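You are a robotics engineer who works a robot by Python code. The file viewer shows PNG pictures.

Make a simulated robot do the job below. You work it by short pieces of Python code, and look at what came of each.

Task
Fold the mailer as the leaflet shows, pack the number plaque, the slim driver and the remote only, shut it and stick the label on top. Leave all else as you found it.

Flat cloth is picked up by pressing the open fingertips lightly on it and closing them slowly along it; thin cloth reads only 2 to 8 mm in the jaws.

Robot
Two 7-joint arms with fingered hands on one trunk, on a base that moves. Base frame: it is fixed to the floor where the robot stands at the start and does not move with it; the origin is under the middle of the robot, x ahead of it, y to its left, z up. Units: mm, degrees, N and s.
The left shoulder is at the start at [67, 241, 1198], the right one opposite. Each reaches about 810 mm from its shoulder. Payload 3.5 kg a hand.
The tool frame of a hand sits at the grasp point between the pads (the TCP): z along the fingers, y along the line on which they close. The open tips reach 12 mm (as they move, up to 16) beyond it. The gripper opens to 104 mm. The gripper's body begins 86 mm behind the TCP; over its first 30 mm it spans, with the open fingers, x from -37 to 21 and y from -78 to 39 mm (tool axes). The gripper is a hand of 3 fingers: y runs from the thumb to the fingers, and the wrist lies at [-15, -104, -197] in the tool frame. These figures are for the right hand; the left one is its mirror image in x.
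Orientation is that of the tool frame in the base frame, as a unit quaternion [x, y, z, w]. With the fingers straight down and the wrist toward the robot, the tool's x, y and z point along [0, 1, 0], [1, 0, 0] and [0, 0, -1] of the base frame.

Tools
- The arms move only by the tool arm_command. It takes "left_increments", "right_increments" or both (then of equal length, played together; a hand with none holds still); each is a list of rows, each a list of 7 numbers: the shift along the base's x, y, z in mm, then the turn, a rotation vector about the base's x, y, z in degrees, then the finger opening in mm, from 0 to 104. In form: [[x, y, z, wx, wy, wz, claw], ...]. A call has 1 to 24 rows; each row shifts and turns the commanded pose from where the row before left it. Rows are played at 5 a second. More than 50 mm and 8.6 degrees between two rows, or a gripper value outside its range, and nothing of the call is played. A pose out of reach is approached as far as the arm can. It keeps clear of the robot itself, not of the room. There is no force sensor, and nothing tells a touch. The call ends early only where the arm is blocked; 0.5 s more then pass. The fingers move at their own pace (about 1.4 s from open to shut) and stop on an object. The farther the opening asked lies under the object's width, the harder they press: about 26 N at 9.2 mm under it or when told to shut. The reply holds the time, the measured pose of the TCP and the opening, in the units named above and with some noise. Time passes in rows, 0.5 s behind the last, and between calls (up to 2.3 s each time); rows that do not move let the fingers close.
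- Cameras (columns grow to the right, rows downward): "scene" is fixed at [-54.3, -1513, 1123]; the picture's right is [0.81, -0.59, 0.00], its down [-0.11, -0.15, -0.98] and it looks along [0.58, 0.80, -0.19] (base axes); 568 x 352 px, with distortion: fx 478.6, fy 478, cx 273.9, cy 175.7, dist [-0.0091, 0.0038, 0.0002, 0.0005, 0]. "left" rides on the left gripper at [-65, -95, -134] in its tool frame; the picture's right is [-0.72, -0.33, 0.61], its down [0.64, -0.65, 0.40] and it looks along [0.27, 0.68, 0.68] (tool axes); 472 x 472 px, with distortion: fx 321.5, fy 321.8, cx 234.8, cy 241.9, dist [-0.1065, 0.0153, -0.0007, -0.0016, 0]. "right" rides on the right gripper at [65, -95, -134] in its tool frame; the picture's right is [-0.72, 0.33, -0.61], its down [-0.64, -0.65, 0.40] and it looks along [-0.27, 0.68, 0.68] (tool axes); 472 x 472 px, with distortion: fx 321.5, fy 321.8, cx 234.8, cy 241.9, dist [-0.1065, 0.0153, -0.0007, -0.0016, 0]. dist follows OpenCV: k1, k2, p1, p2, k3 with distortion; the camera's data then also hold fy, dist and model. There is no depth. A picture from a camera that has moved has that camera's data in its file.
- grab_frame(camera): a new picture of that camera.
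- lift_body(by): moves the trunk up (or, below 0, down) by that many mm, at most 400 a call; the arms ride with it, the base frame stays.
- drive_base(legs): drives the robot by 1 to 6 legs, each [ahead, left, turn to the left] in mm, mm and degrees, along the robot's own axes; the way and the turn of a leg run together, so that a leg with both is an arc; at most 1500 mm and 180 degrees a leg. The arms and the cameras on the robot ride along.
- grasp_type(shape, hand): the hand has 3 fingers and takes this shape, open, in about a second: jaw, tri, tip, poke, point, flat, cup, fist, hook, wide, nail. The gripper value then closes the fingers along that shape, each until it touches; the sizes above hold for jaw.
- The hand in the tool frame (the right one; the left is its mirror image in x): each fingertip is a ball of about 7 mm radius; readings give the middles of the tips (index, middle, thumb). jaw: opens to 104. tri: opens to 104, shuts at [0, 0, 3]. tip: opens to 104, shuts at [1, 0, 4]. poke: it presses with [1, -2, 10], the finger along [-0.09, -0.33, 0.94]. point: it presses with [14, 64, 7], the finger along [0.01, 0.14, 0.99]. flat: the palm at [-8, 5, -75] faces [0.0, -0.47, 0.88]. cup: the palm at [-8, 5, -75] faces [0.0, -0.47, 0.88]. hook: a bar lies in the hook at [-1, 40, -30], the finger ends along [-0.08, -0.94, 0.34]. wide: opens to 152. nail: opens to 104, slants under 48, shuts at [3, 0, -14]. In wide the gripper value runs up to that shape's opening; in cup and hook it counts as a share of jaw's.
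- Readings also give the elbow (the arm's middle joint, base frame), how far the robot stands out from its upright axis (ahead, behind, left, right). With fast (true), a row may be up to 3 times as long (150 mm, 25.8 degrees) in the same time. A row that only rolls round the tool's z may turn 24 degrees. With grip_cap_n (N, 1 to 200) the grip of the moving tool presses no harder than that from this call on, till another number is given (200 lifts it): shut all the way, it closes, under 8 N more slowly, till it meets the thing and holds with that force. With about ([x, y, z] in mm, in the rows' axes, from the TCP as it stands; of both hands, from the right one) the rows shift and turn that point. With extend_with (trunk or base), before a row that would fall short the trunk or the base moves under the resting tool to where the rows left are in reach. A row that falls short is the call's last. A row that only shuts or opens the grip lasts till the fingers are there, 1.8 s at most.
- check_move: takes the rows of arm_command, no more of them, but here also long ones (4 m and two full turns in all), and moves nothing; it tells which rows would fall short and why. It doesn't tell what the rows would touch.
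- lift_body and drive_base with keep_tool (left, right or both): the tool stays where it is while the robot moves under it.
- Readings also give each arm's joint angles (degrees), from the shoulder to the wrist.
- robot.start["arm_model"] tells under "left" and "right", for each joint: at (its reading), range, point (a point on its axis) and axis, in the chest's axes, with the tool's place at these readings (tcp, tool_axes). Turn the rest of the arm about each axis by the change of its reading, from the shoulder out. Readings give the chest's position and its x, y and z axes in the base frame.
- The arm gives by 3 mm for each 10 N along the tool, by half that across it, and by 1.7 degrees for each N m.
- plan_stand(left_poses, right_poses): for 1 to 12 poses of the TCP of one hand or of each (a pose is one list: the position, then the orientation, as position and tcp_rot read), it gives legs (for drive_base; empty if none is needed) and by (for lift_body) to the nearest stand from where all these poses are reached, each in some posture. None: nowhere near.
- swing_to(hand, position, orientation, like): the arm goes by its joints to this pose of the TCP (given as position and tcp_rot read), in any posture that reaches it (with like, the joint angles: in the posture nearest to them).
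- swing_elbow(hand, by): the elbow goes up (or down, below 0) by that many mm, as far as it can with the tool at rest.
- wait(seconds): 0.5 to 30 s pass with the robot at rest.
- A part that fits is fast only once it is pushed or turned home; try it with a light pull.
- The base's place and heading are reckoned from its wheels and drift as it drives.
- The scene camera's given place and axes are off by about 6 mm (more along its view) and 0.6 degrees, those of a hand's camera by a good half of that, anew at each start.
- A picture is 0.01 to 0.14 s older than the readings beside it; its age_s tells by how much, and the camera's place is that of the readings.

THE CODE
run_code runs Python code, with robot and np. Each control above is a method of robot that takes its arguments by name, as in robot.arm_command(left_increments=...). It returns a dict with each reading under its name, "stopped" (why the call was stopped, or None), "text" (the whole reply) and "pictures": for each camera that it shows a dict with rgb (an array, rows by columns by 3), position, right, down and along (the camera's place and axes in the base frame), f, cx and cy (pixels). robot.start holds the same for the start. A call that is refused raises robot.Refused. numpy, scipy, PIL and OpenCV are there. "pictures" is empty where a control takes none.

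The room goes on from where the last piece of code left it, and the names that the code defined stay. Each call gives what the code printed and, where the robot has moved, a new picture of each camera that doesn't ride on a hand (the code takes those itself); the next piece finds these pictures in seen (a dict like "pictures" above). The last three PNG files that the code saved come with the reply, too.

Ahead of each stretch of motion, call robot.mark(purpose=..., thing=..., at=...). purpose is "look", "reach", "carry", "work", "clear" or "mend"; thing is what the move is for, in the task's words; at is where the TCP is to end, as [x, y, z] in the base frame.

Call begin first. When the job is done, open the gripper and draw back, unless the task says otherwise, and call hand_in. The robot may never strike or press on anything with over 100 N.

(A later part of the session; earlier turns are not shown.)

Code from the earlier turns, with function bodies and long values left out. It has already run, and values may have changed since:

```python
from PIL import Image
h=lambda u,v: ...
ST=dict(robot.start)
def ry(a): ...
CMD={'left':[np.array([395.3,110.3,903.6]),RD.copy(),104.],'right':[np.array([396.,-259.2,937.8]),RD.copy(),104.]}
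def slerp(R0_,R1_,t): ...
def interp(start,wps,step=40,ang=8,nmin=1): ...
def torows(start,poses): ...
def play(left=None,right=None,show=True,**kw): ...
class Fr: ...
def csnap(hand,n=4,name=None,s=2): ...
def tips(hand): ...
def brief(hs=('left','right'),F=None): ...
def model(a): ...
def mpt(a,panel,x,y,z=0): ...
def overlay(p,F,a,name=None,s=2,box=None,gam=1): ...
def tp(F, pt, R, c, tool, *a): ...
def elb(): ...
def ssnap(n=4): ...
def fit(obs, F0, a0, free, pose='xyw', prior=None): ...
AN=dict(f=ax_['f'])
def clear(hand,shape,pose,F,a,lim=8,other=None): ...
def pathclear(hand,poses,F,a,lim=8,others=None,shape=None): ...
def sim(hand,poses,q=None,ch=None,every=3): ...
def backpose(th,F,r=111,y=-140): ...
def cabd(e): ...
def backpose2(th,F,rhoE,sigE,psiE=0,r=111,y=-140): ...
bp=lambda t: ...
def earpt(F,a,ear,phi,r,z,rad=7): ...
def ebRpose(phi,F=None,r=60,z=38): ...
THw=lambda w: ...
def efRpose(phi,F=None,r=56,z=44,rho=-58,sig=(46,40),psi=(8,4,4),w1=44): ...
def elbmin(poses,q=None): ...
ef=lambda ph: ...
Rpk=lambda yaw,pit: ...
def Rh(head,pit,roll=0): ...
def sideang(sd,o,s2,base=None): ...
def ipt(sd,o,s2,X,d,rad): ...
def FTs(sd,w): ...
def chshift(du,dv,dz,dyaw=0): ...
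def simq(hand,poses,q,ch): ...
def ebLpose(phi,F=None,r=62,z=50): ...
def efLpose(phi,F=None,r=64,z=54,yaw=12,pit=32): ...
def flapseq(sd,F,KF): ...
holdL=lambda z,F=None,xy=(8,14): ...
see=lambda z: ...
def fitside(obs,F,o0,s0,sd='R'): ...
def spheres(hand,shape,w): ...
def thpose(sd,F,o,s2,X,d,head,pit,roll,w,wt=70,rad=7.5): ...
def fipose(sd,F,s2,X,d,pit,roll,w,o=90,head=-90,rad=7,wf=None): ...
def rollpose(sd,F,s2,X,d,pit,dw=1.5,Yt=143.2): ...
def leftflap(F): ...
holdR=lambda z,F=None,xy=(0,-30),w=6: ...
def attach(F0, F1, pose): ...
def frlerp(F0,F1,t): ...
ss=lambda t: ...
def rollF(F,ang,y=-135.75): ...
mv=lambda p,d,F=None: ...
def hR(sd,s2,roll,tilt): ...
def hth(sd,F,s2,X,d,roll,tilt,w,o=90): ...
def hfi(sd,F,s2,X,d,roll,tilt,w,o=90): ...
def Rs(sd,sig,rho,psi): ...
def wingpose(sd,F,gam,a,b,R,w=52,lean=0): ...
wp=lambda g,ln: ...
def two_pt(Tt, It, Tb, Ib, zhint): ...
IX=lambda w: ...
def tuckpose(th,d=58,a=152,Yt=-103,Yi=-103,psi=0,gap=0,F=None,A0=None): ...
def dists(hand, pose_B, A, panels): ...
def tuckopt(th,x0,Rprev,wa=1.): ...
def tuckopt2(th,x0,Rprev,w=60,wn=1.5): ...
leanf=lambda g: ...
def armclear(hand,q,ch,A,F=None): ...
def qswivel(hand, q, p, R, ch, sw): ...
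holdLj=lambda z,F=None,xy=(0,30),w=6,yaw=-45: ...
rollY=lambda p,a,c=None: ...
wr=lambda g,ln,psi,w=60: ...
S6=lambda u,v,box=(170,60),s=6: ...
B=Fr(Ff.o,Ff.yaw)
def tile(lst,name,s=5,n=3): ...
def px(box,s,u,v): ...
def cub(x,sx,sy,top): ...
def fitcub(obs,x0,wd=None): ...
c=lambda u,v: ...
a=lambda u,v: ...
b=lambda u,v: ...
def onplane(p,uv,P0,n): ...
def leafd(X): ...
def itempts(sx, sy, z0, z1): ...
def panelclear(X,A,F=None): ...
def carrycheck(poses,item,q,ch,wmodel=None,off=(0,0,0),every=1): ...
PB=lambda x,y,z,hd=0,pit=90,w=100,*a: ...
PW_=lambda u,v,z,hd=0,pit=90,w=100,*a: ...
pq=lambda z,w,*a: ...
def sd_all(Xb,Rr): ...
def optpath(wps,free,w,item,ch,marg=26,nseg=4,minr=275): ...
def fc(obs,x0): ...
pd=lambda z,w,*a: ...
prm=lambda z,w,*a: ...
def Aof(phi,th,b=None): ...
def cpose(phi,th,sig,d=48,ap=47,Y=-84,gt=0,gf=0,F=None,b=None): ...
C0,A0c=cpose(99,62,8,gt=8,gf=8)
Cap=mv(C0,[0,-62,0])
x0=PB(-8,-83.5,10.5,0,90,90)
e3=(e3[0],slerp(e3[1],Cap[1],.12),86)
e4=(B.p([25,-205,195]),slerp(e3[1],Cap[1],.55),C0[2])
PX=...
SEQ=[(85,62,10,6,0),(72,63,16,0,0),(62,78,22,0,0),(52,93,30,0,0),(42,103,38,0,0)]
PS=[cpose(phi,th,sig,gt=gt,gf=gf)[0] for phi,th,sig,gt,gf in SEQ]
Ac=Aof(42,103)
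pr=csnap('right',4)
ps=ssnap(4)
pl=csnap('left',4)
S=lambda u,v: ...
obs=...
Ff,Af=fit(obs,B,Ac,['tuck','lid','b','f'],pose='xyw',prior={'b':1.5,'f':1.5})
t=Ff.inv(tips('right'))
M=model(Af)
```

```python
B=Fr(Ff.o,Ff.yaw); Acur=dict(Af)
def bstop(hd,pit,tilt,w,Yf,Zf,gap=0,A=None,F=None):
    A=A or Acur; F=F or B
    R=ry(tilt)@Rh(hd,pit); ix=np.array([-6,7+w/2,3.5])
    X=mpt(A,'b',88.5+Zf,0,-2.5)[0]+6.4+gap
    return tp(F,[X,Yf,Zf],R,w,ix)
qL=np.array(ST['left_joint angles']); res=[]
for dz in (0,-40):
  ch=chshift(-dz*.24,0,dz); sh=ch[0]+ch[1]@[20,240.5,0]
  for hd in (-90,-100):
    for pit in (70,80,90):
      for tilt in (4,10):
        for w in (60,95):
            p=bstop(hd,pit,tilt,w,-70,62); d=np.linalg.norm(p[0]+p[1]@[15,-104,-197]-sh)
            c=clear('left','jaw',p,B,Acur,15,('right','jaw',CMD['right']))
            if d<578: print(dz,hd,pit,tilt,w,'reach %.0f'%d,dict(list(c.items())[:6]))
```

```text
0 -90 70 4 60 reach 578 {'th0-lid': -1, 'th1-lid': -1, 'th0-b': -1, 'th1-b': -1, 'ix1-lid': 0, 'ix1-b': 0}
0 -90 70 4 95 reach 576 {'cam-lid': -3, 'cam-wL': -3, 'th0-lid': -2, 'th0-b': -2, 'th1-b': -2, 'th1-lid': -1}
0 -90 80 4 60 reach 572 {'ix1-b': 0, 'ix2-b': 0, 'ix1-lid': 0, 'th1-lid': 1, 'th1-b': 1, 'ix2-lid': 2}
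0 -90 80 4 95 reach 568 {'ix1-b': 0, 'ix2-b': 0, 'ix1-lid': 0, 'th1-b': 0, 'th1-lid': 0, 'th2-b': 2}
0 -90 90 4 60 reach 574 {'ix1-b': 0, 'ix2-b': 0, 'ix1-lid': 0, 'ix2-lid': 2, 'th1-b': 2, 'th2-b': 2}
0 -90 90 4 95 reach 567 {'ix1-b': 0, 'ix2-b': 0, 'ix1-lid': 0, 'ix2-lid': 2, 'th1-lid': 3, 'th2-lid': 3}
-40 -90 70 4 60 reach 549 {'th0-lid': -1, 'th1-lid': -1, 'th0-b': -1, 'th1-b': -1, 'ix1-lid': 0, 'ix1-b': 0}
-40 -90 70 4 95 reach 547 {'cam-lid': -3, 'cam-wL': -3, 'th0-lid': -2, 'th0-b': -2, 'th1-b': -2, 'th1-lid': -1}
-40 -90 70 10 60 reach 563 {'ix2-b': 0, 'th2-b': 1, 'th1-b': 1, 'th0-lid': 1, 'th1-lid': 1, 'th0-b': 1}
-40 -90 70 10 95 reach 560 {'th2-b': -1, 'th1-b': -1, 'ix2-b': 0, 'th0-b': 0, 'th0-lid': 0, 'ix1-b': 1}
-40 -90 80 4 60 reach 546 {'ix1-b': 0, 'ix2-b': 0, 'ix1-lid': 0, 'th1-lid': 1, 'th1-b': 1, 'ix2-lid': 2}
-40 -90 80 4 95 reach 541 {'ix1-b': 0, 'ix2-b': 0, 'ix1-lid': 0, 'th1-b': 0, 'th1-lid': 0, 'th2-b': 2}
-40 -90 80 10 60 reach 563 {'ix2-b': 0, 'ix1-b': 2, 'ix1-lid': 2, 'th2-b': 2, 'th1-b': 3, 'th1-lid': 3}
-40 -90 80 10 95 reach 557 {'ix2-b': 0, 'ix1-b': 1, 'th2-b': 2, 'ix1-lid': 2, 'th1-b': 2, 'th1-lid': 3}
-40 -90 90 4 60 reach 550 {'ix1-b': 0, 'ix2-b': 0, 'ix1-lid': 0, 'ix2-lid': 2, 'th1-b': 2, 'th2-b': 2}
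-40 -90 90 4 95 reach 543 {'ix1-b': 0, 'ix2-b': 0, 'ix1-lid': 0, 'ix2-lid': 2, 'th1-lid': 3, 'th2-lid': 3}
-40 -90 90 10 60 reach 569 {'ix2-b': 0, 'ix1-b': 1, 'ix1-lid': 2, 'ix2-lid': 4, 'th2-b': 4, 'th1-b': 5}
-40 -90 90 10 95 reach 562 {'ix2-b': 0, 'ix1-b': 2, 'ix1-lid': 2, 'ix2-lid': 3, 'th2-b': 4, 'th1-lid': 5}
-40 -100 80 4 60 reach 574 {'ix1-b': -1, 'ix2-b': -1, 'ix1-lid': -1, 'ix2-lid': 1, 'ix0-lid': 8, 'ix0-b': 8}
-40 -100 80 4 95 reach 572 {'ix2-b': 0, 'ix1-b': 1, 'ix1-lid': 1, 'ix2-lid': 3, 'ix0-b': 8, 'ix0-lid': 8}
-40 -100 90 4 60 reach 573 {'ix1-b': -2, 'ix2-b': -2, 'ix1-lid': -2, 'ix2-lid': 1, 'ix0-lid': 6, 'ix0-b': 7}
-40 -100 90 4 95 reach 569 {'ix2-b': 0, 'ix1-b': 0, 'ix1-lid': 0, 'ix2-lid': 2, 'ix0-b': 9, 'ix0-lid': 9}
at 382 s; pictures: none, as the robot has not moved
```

```python
BS=bstop(-90,88,5.5,92,-66,58,gap=0.5); print(B.inv(BS[0]),clear('left','jaw',BS,B,Acur,40,('right','jaw',CMD['right'])))
PLb=interp(CMD['left'],[mv((BS[0],slerp(CMD['left'][1],BS[1],.8),60),[26,190,8]),mv(BS,[14,40,2]),mv(BS,[7,4,0]),BS+(8,)],step=42)
pathclear('left',PLb,B,Acur,9); sim('left',PLb,every=2)
print(robot.check_move(left_increments=torows(CMD['left'],PLb))['text'][:400])
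```

```text
[104.2 -12.9  59.1] {'ix2-b': 0, 'ix1-b': 1, 'ix1-lid': 1, 'th1-b': 3, 'th1-lid': 3, 'th2-b': 3, 'ix2-lid': 5, 'th2-lid': 5, 'ix0-lid': 6, 'ix0-b': 6, 'th0-lid': 16, 'th0-b': 16, 'mid2-b': 17, 'mid1-b': 19, 'mid1-lid': 19, 'mid2-lid': 21, 'mid0-lid': 22, 'mid0-b': 22}
  left 10 {'ix2-b': 7, 'ix1-b': 8, 'ix1-lid': 8}
  left 11 {'ix2-b': 4, 'ix1-b': 4, 'ix1-lid': 4, 'th1-b': 7, 'th1-lid': 7, 'th2-b': 7, 'ix2-lid': 8, 'th2-lid': 8, 'ix0-b': 8, 'ix0-lid': 8}
  left 12 {'ix2-b': 0, 'ix1-b': 1, 'ix1-lid': 1, 'th1-b': 3, 'th1-lid': 3, 'th2-b': 3, 'ix2-lid': 5, 'th2-lid': 5, 'ix0-lid': 6, 'ix0-b': 6}
l 1 e0.0 q [ 24  28 -30  93  47 -61 -20] sw 41 elb [-111 -154  257] wr [ 143 -270  263]
l 3 e0.0 q [ 33  26 -34  79  62 -64 -40] sw 43 elb [ -71 -165  274] wr [ 191 -263  262]
l 5 e0.0 q [ 43  21 -36  61  72 -71 -61] sw 42 elb [ -27 -193  296] wr [ 242 -263  260]
l 7 e0.0 q [ 47  11 -40  53  70 -70 -63] sw 38 elb [  -5 -243  302] wr [ 255 -337  256]
l 9 e0.0 q [ 54  -2 -42  36  70 -67 -69] sw 34 elb [  17 -311  327] wr [ 267 -412  252]
l 11 e0.0 q [ 55  -7 -43  31  69 -64 -69] sw 32 elb [  18 -339  334] wr [ 260 -451  250]
l 12 e0.0 q [ 54  -6 -44  34  68 -64 -67] sw 32 elb [  15 -337  330] wr [ 257 -453  250]
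every row is in reach
left fingertips at the last pose, as now bent (base frame): [[720.0, -390.0, 840.0], [737.0, -393.0, 838.0], [729.0, -371.0, 840.0]]
at 382 s; pictures: scene
```

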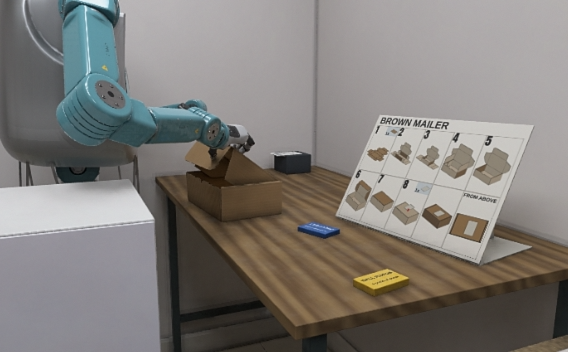

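```python
robot.mark(purpose='reach',thing='mailer (left hand backs it up)',at=list(BS[0]))
r=play(left=PLb); elb(); brief(F=B)
pl=csnap('left',4); overlay(pl,B,Acur,'l.png',2); pr=csnap('right',4); overlay(pr,B,Acur,'r.png',2);
```

```text
t 385.3 stopped None base [243.1, -229.3, -12.2] chest [266.1, -237.4, 1286.9]
  left [ 727.5 -380.5  841.5] err [ 1.4  1.9 -0.1] rot err [-0.1 -0.1  0.1] w 91.8 elbow [567.7, -100.8, 1113.7] q [55.8, -4.2, -51.4, 34.5, 75.5, -61.9, -65.7]
  right [ 569.2 -433.8  952.8] err [-2.9  2.  -2.2] rot err [-0.2  0.3  0. ] w 59.2 elbow [168.6, -692.1, 1084.9] q [-7.9, 50.4, -24.9, 123.0, 56.7, -16.5, 33.3]
elbows W [  18.1 -326.8  331.2] [-242.4 -990.9  302.4]
left cmd [104.2 -12.9  59.1] err [ 1.1  2.  -0.1] w 91.8 tips [[99.2, -64.7, 57.9], [115.8, -64.1, 55.6], [105.3, 43.1, 54.6]] tool [[-6.1, 53.7, 3.6], [10.7, 53.1, 4.3], [0.5, -54.1, 2.4]]
right cmd [-41.8 -85.5 172.5] err [-3.2  1.6 -2.2] w 59.2 tips [[-9.2, -77.4, 181.6], [-6.0, -88.4, 168.3], [-81.7, -81.4, 160.1]] tool [[6.6, 37.3, 3.6], [-10.9, 37.5, 3.5], [0.0, -38.1, 2.6]]
at 385 s; pictures: scene, l.png, r.png
```

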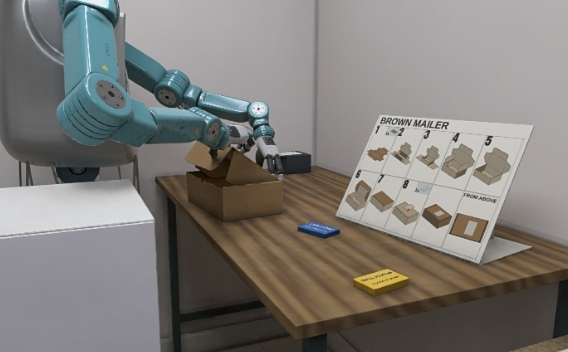

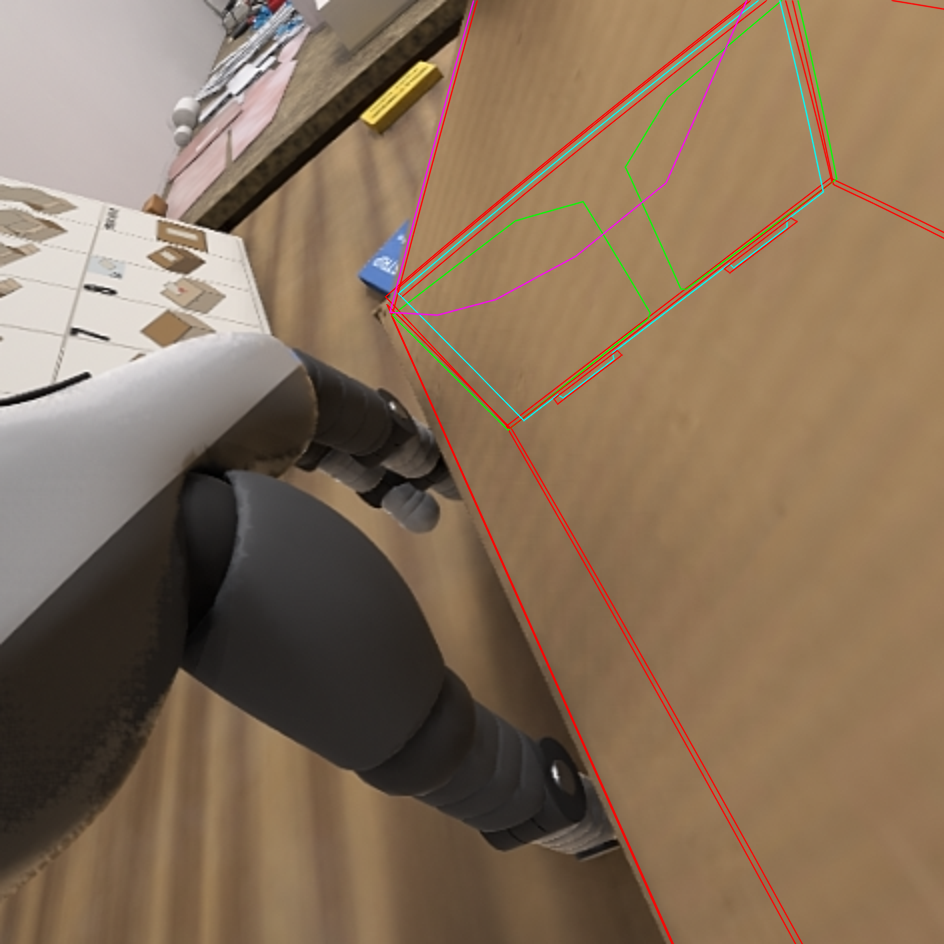

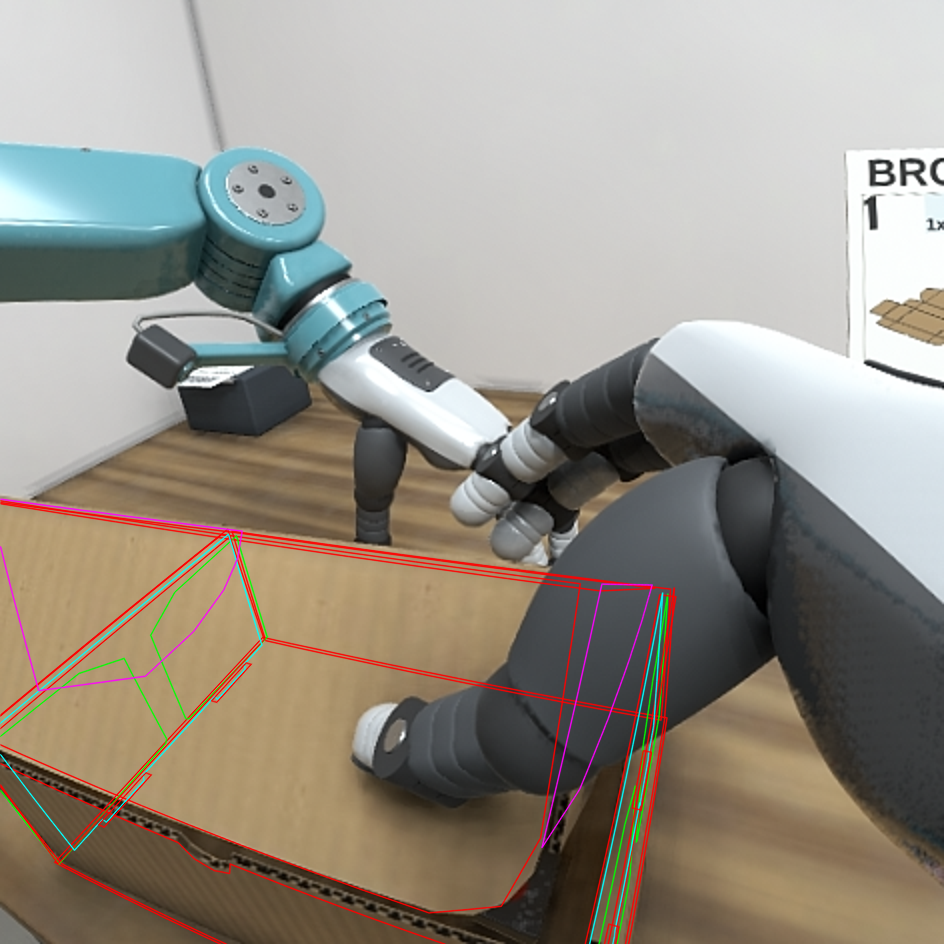

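```python
from scipy.optimize import brentq
wc0=CMD['right'][2]; print(wc0)
def cpw(phi,th,sig,d=44,w=wc0,gt=-2,b=88.5):
    ap=brentq(lambda a:cpose(phi,th,sig,d=d,ap=a,gt=gt,b=b,Y=-82)[0][2]-w,10,90); p,A=cpose(phi,th,sig,d=d,ap=ap,gt=gt,b=b,Y=-82)
    return (p[0],p[1],w),A,ap
for phi,th,sig,d in ((36.3,80,38,43),(36,92,41,44),(33,102,45,45),(26,103,50,45),(21,103,54,44)):
    p,A,ap=cpw(phi,th,sig,d); print(phi,th,'ap %.0f'%ap,B.inv(p[0]).round(1),'thumb',B.inv(p[0]+p[1]@THw(wc0)).round(1),'y',(B.R.T@p[1])[:,1].round(2),'tip',mpt(A,'tuck',425,0,-2.5).round(0),clear('right','jaw',p,B,A,8,('left','jaw',CMD['left'])))
print(B.inv(CMD['right'][0]),(B.R.T@CMD['right'][1])[:,1].round(2))
```

```text
59.561497984236695
36.3 80 ap 38 [-44.9 -83.8 170.8] thumb [-81.6 -82.  161.7] y [1.  0.  0.2] tip [-104.    0.  133.] {'th2-tuck': -3, 'mid2-lid': 0}
36 92 ap 45 [-40.4 -83.6 164.4] thumb [-76.5 -82.  153.2] y [1.  0.  0.2] tip [-92.   0. 121.] {'th2-tuck': -2, 'mid2-lid': 0}
33 102 ap 52 [-38.5 -83.4 152.8] thumb [-73.7 -82.  139. ] y [0.9 0.  0.3] tip [-81.   0. 106.] {'th2-tuck': -2, 'mid2-lid': 0, 'ix2-lid': 8}
26 103 ap 53 [-44.8 -83.1 136.1] thumb [-78.2 -82.  118.3] y [0.9 0.  0.4] tip [-81.   0.  84.] {'th2-tuck': -2, 'mid2-lid': 0, 'ix2-lid': 7}
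21 103 ap 54 [-48.  -82.9 124.4] thumb [-80.2 -82.  104.4] y [0.9 0.  0.5] tip [-80.   0.  69.] {'th2-tuck': -2, 'mid2-lid': 0, 'ix2-lid': 7}
[-41.8 -85.5 172.5] [ 1.  -0.   0.2]
at 385 s; pictures: none, as the robot has not moved
```

```python
off=[2.5,-1,1.5]
PS=[mv(cpw(*a)[0],off) for a in ((36,92,41,44),(33,102,45,45))]
robot.mark(purpose='work',thing='mailer tuck flap',at=list(PS[-1][0]))
r=play(right=interp(CMD['right'],PS,step=7,ang=4)); brief(F=B); elb()
Ac=Aof(33,102,88.5)
pr=csnap('right',4); overlay(pr,B,Ac,'r.png',2); ps=ssnap(4); overlay(ps,B,Ac,'s.png',6,(170,100,320,230)); pl=csnap('left',4); overlay(pl,B,Ac,'l.png',2);
```

```text
t 386.7 stopped None base [243.1, -229.3, -12.2] chest [265.9, -237.3, 1286.9]
  left [ 727.9 -380.2  841.8] err [1.8 2.2 0.2] rot err [-0.3  0.   0.3] w 92.6 elbow [571.3, -101.0, 1114.1] q [55.8, -4.2, -51.3, 34.4, 75.6, -61.9, -65.6]
  right [ 577.2 -433.4  935.9] err [-0.8  2.1 -0.9] rot err [-0.1  0.2 -0.3] w 60.0 elbow [165.7, -672.4, 1066.1] q [-9.1, 45.5, -23.8, 122.0, 47.3, -18.6, 30.4]
left cmd [104.2 -12.9  59.1] err [1.5 2.4 0.2] w 92.6 tips [[100.5, -63.6, 58.4], [116.4, -63.7, 56.1], [105.4, 43.4, 54.7]] tool [[-5.3, 52.9, 3.5], [10.7, 53.1, 4.3], [0.5, -54.1, 2.4]]
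right cmd [-36.  -84.4 154.3] err [-1.1  1.9 -0.9] w 60.0 tips [[-2.3, -74.7, 166.8], [1.8, -87.2, 155.3], [-73.7, -79.9, 140.0]] tool [[6.6, 37.3, 3.6], [-10.9, 37.5, 3.5], [1.2, -39.0, 3.3]]
elbows W [  21.6 -326.2  331.6] [-249.5 -972.3  283.6]
at 387 s; pictures: scene, r.png, s.png, l.png
```

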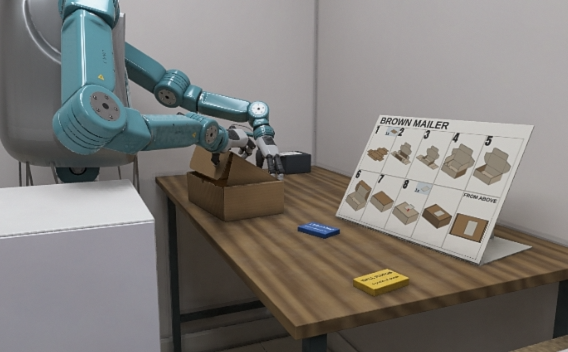

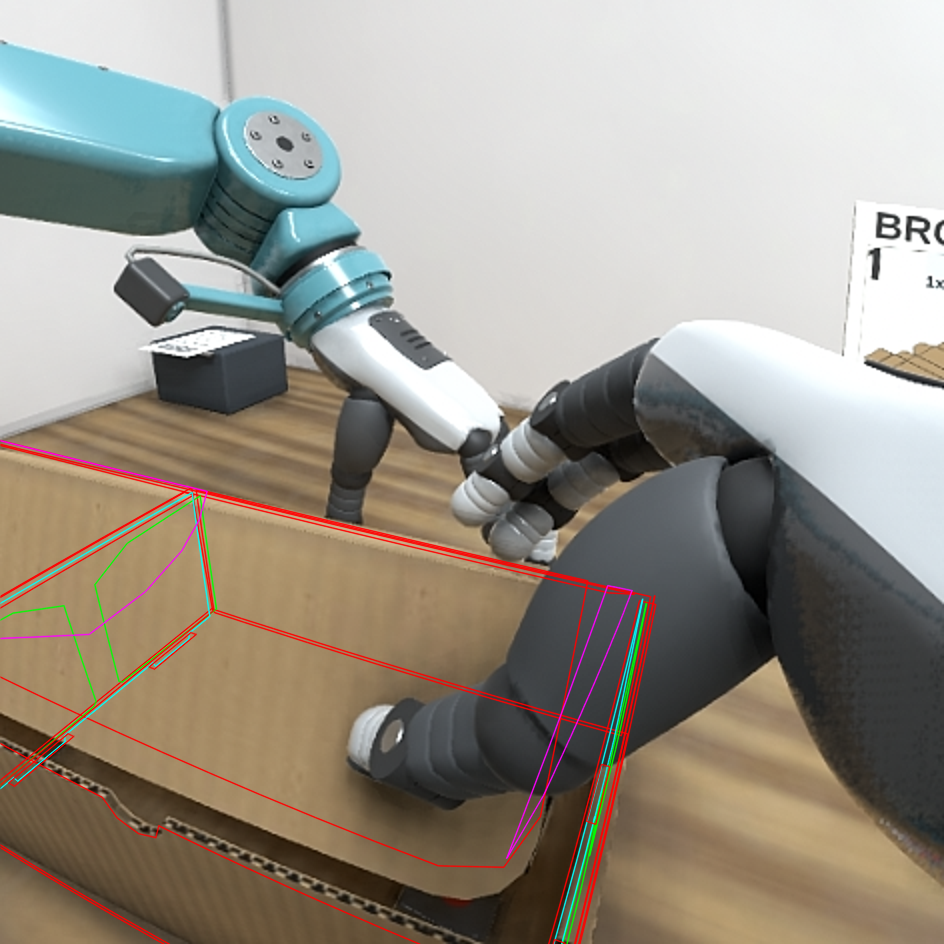

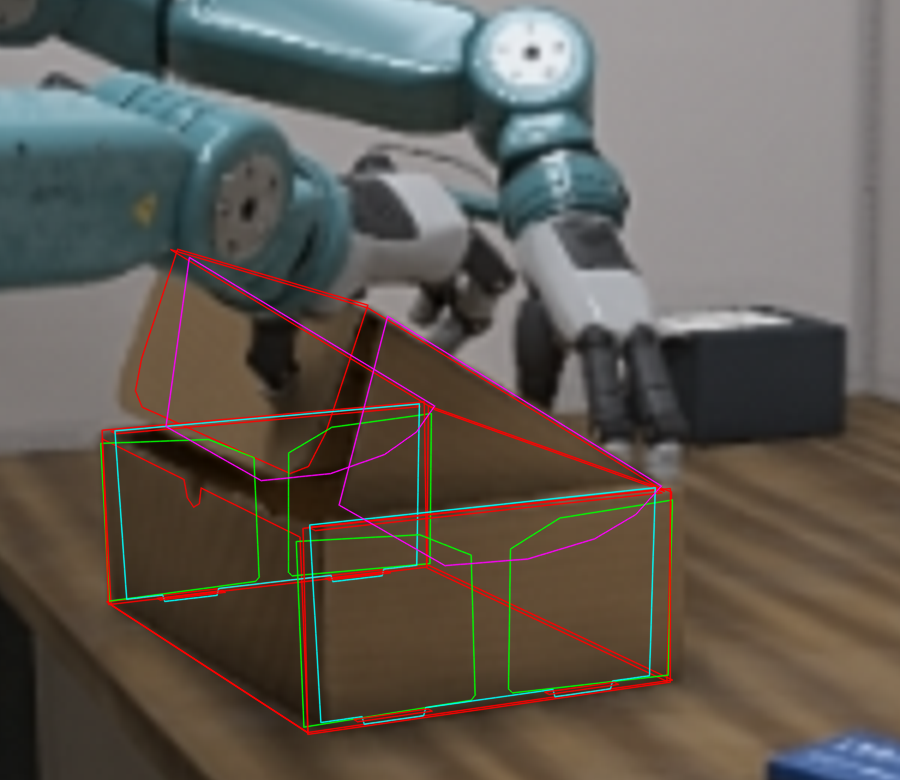

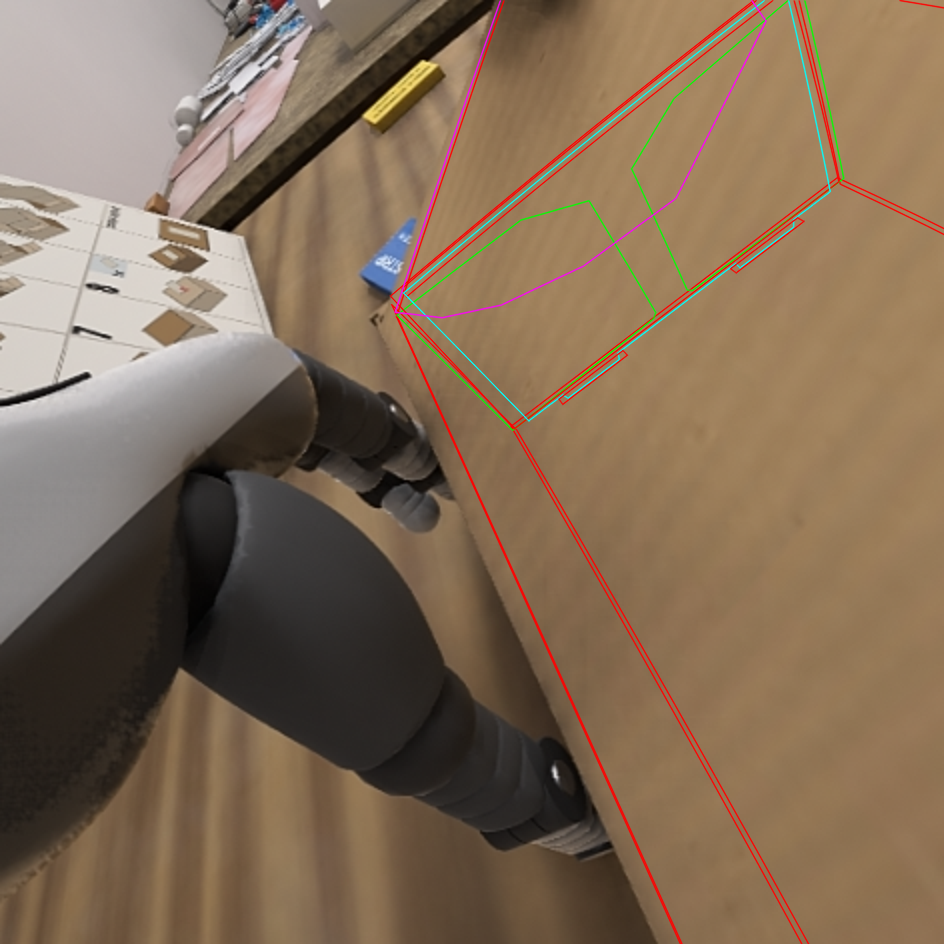

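```python
obs=[(ps,'base',(-88.5,-136,-2.5),S(320,728)),(ps,'base',(88.5,-136,-2.5),S(682,677)),(ps,'oR',(88,-224,-2.5),S(682,490)),(ps,'base',(-88.5,136,-2.5),S(107,605),.6),
(ps,'tuck',((346,119,-1),(400,119,-1)),S(140,320)),(ps,'tuck',(419,113,-1),S(120,403),.6),(ps,'lid',((176,-124,-2),(346,-124,-2)),S(520,400)),
(pr,'tuck',((425,-97,-2.5),(425,97,-2.5)),h(5,715)),(pr,'tuck',((425,-97,-2.5),(425,97,-2.5)),h(420,888)),(pr,'tuck',((346,-119,-2.5),(400,-119,-2.5)),h(541,835)),
(pr,'tuck',((346,-119,-2.5),(346,119,-2.5)),h(5,450)),(pr,'tuck',((346,-119,-2.5),(346,119,-2.5)),h(400,546)),
(pr,'f',(-174,11.5,-1),h(106,791)),(pr,'f',(-174,-11.5,-1),h(164,821)),(pr,'f',((-174,-11.5,-1),(-174,-100,-1)),h(440,935)),
(pl,'lid',((176,-124,-2.5),(176,124,-2.5)),h(660,930),.6),(pl,'lid',((176,-124,-2.5),(176,124,-2.5)),h(440,468),.6)]
Ff,Af=fit(obs,B,Ac,['tuck','lid','b','f'],pose='xyw',prior={'b':1.5,'f':1.5})
print(B.inv(Ff.o),'phi',180-Af['b']-Af['lid']); overlay(pr,Ff,Af,'r.png',2); overlay(ps,Ff,Af,'s.png',6,(170,100,320,230));
def state(Ff,Af):
    t=Ff.inv(tips('right')); M=model(Af)
    for nm,k in (('ix','lid'),('mid','lid'),('th','tuck')):
        T=M[k][0]; print(nm,k,((t[['ix','mid','th'].index(nm)]-T[:3,3])@T[:3,:3]).round(1))
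    a,b,c=mpt(Af,'tuck',425,0,-2.5),mpt(Af,'f',-174,0,0),mpt(Af,'lid',176,0,-1.25)
    print('tip',a,'wall',b,'hinge',c,'margin %.1f'%(np.linalg.norm(b-c)-np.linalg.norm(a-c)))
state(Ff,Af)
```

```text
W [ 131.7 -562.2    0. ] yaw -5.9 pitch 0.0 roll 0.0 {'tuck': 94.1, 'lid': 59.5, 'b': 88.7, 'f': 89.0} 
 res [ 0.4  1.5 -0.1  0.9 -0.3 -0.6 -0.2  0.1  0.1 -0.6 -1.2 -0.8 -0.4 -0.  -2.   1.5 -0.3  0.7  1.9  0.6  0.2  0.1 -0.8  1.2]
[2.6 1.3 0. ] phi 31.7404778449823
ix lid [301.1 -75.9 -18.7]
mid lid [291.7 -88.5 -10.9]
th tuck [388.8 -79.3  -6.1]
tip [-92.    0.  106.3] wall [-88.7   0.   84.3] hinge [90.4  0.  86.2] margin -4.4
at 387 s; pictures: r.png, s.png
```

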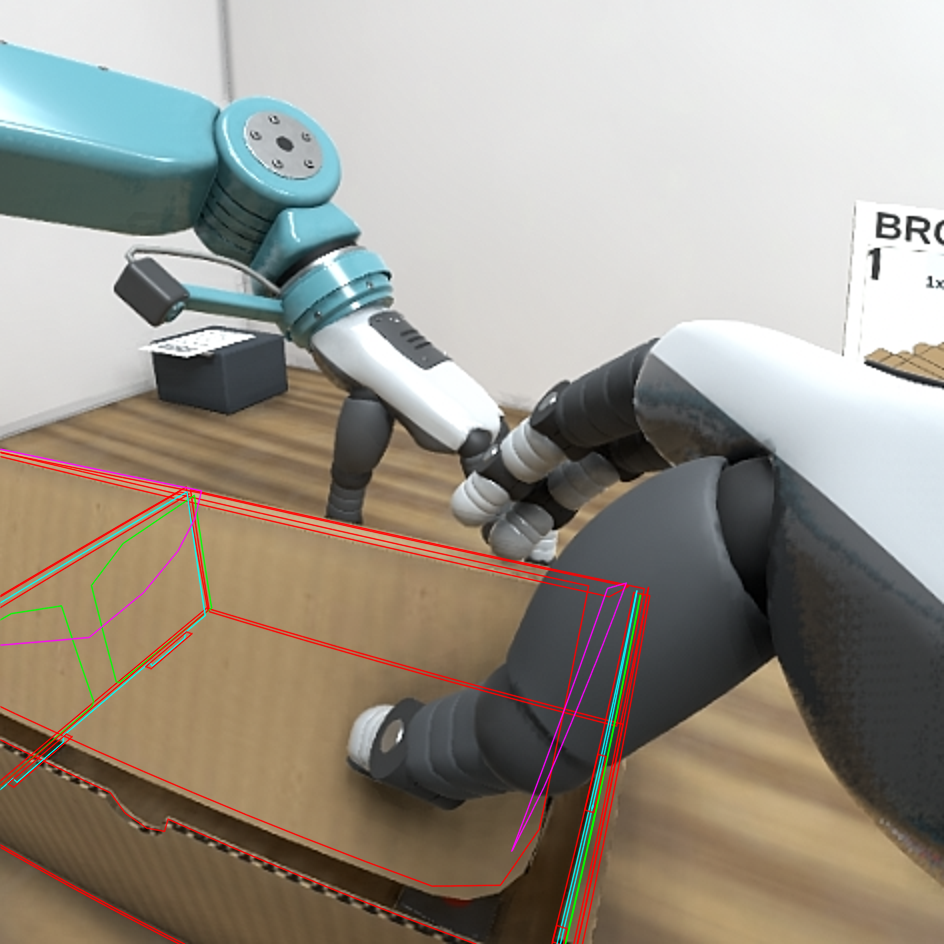

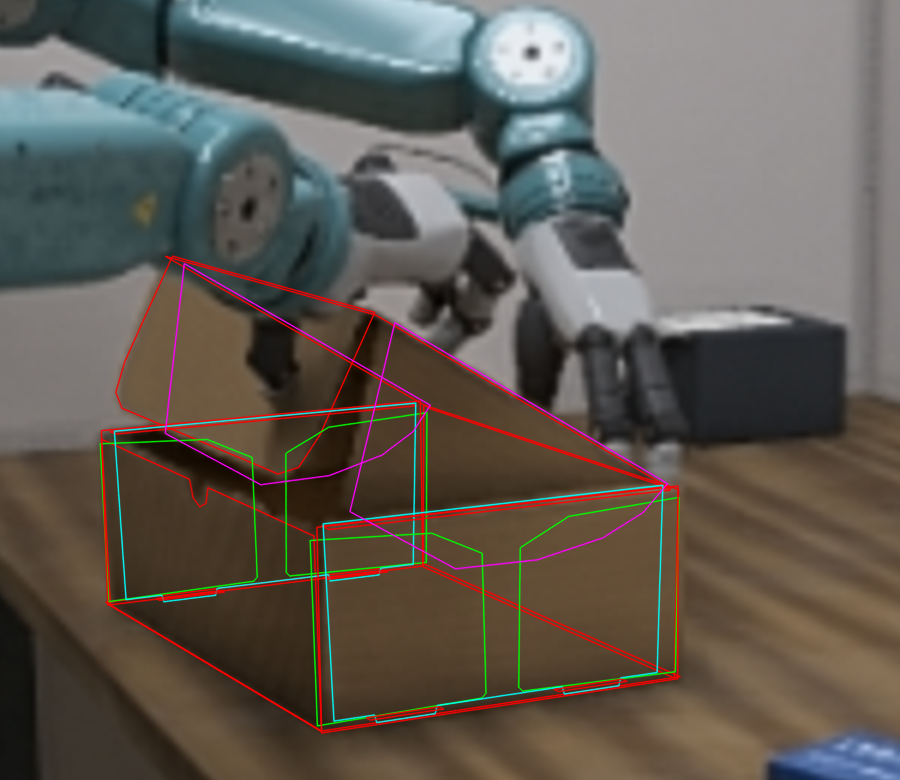

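```python
B=Fr(Ff.o,Ff.yaw); Acur=dict(Af)
def relmove(p0,p1,extra=(0,0,0)):
    t0=p0[0]+p0[1]@THw(wc0); t1=p1[0]+p1[1]@THw(wc0); dR=p1[1]@p0[1].T
    tc=CMD['right'][0]+CMD['right'][1]@THw(wc0); R=dR@CMD['right'][1]
    return (tc+t1-t0+B.R@np.array(extra,float)-R@THw(wc0),R,wc0)
P0=cpw(31.7,94.1,45,43)[0]; P1=relmove(P0,cpw(30.5,103,47,44)[0],(1,0,0)); print(B.inv(P1[0])-B.inv(CMD['right'][0]))
r=play(right=interp(CMD['right'],[P1],step=4,ang=3)); brief(F=B)
Ac=Aof(30.5,102,88.7)
pr=csnap('right',4); overlay(pr,B,Ac,'r.png',2); ps=ssnap(4); overlay(ps,B,Ac,'s.png',6,(170,100,320,230)); pl=csnap('left',4); Image.fromarray(pr['rgb']).resize((944,944),Image.BICUBIC).save('r0.png')
```

```text
[ 4.9  0.1 -6.6]
t 387.8 stopped None base [243.1, -229.3, -12.2] chest [266.0, -237.4, 1286.9]
  left [ 729.5 -380.3  843.2] err [3.4 2.1 1.6] rot err [-0.2  0.   0.4] w 91.1 elbow [569.9, -104.8, 1114.4] q [55.8, -4.2, -51.3, 34.4, 75.5, -61.9, -65.6]
  right [ 579.3 -433.2  929. ] err [-3.6  2.6 -1.2] rot err [-0.1  0.5 -0.1] w 59.3 elbow [164.9, -663.7, 1061.5] q [-9.4, 43.5, -23.8, 121.0, 44.3, -18.2, 28.9]
left cmd [101.2 -16.7  59.1] err [3.2 2.4 1.6] w 91.1 tips [[97.4, -67.3, 59.1], [113.9, -67.7, 57.4], [105.3, 39.6, 56.2]] tool [[-5.8, 53.0, 4.2], [10.7, 53.1, 4.3], [0.5, -54.1, 2.4]]
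right cmd [-35.8 -84.6 147.7] err [-3.9  2.2 -1.2] w 59.3 tips [[-5.1, -75.2, 160.8], [-1.0, -88.2, 149.8], [-74.8, -79.8, 131.7]] tool [[6.6, 37.3, 3.6], [-10.9, 37.5, 3.5], [0.4, -38.1, 3.2]]
at 388 s; pictures: scene, r.png, s.png, r0.png
```

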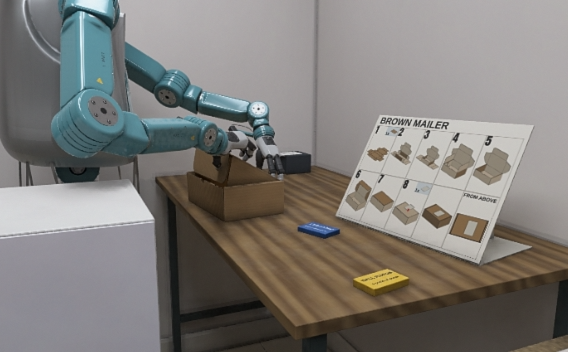

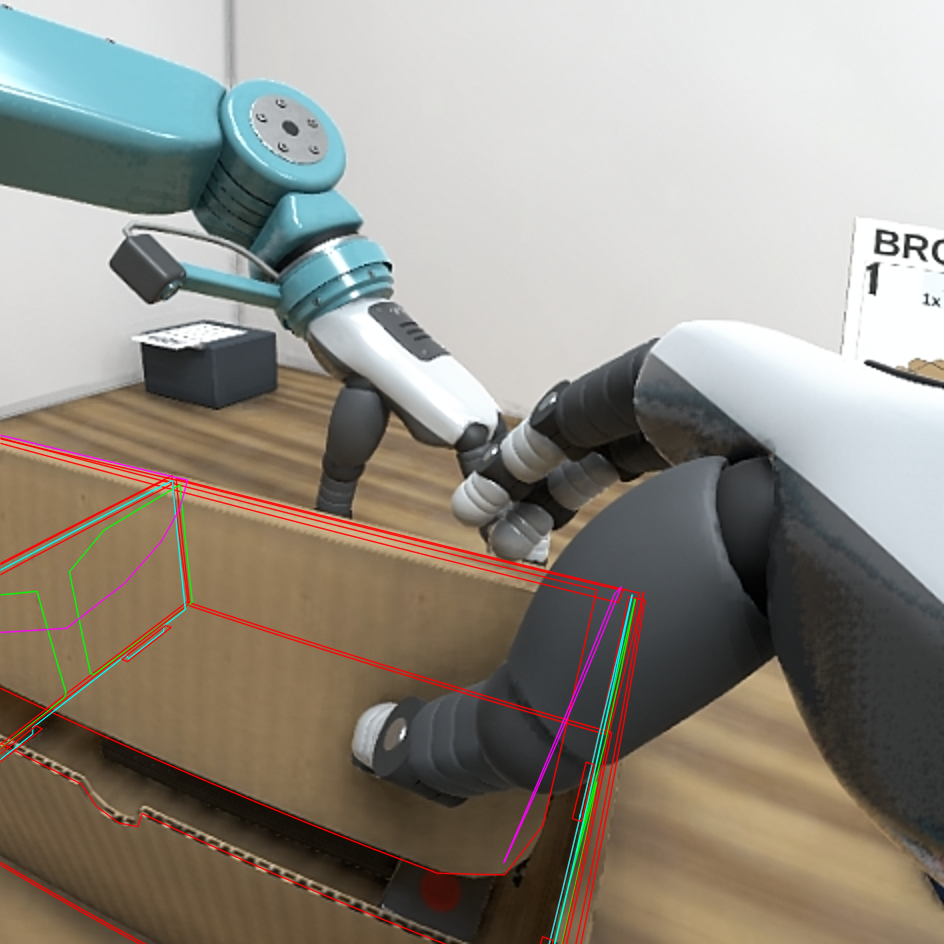

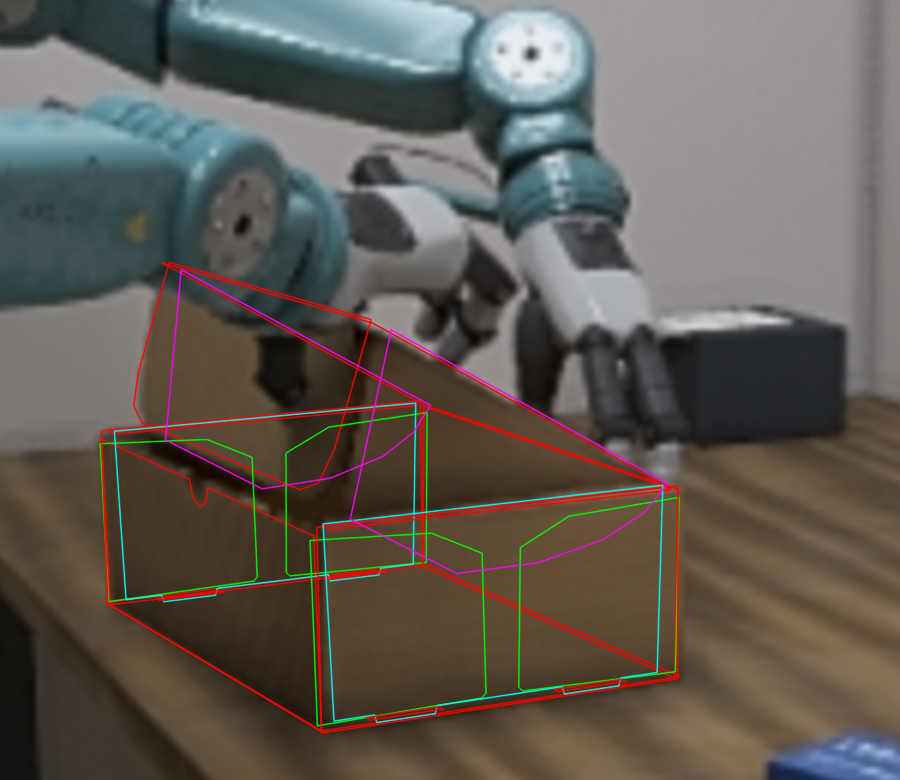

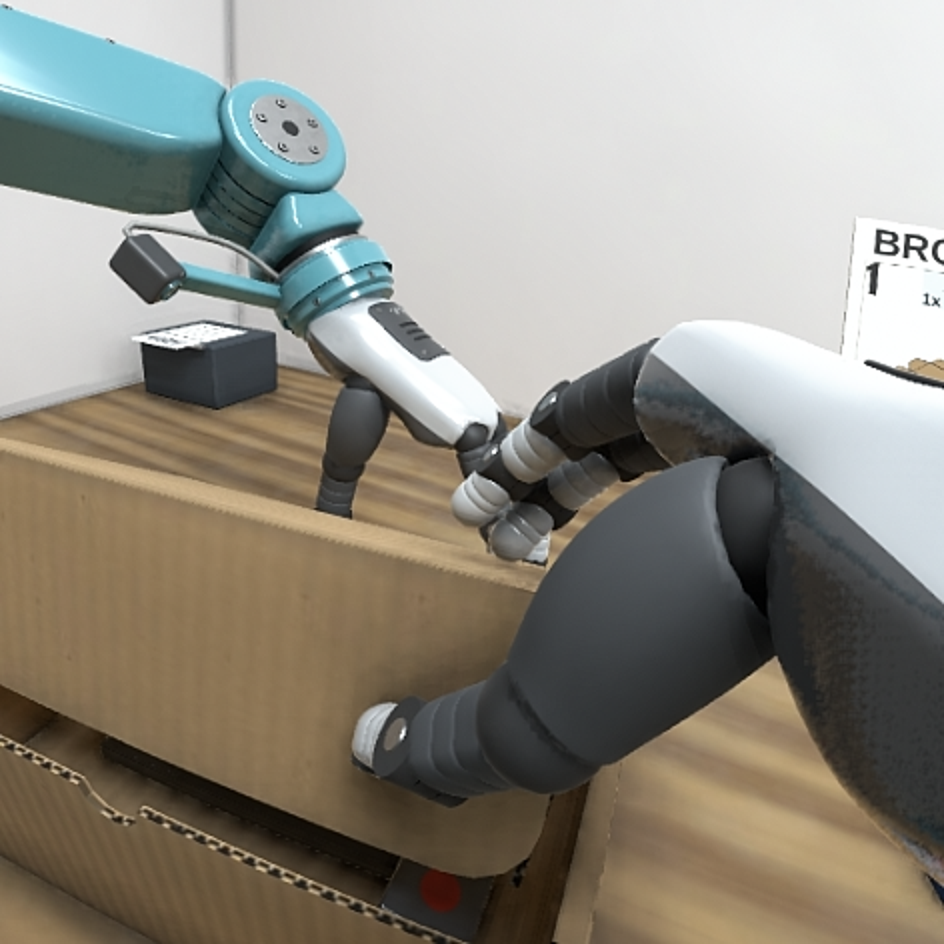

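```python
P0=cpw(29.5,103,47,44)[0]
PS=[relmove(P0,cpw(phi,102.5,sig,44)[0]) for phi,sig in ((25.5,50),(21.5,54))]
for p in PS: print(B.inv(p[0]+p[1]@THw(wc0)),clear('right','jaw',p,B,Aof(21.5,103,88.7),12,('left','jaw',CMD['left'])))
robot.mark(purpose='work',thing='mailer lid',at=list(PS[-1][0]))
r=play(right=interp(CMD['right'],PS,step=7,ang=4)); brief(F=B); elb()
Ac=Aof(21.5,102,88.7)
pr=csnap('right',4); overlay(pr,B,Ac,'r.png',2); ps=ssnap(4); overlay(ps,B,Ac,'s.png',6,(170,100,320,230)); Image.fromarray(pr['rgb']).resize((944,944),Image.BICUBIC).save('r0.png')
```

```text
[-73.5 -82.5 121. ] {'th2-tuck': -7, 'th1-tuck': 4, 'th1-lid': 9, 'th2-lid': 10}
[-75.3 -82.5 109.1] {'th2-tuck': -7, 'mid2-lid': 5, 'th1-tuck': 5, 'ix2-lid': 12}
t 389.1 stopped None base [243.1, -229.3, -12.2] chest [266.3, -237.2, 1286.9]
  left [ 729.8 -380.2  843.1] err [3.7 2.2 1.5] rot err [ 0.2 -0.2  0.4] w 91.1 elbow [569.9, -104.8, 1114.4] q [55.8, -4.1, -51.6, 34.7, 75.2, -61.8, -65.3]
  right [ 573.  -431.8  910.1] err [-2.9  2.9 -1.2] rot err [0.2 0.3 0.1] w 59.1 elbow [138.5, -630.2, 1046.6] q [-16.1, 37.0, -21.3, 120.2, 33.3, -13.2, 22.9]
left cmd [101.2 -16.7  59.1] err [3.4 2.5 1.5] w 91.1 tips [[97.9, -65.5, 59.3], [114.1, -67.6, 57.0], [105.7, 39.8, 56.5]] tool [[-5.7, 51.3, 3.5], [10.7, 53.1, 4.3], [0.5, -54.1, 2.4]]
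right cmd [-42.9 -84.2 128.8] err [-3.1  2.6 -1.2] w 59.1 tips [[-13.3, -74.1, 145.5], [-8.5, -88.4, 136.6], [-77.1, -79.9, 108.7]] tool [[6.6, 37.3, 3.6], [-10.9, 37.5, 3.5], [0.0, -36.2, 3.1]]
elbows W [  21.1 -330.2  331.9] [-285.3 -937.1  264.1]
at 389 s; pictures: scene, r.png, s.png, r0.png
```

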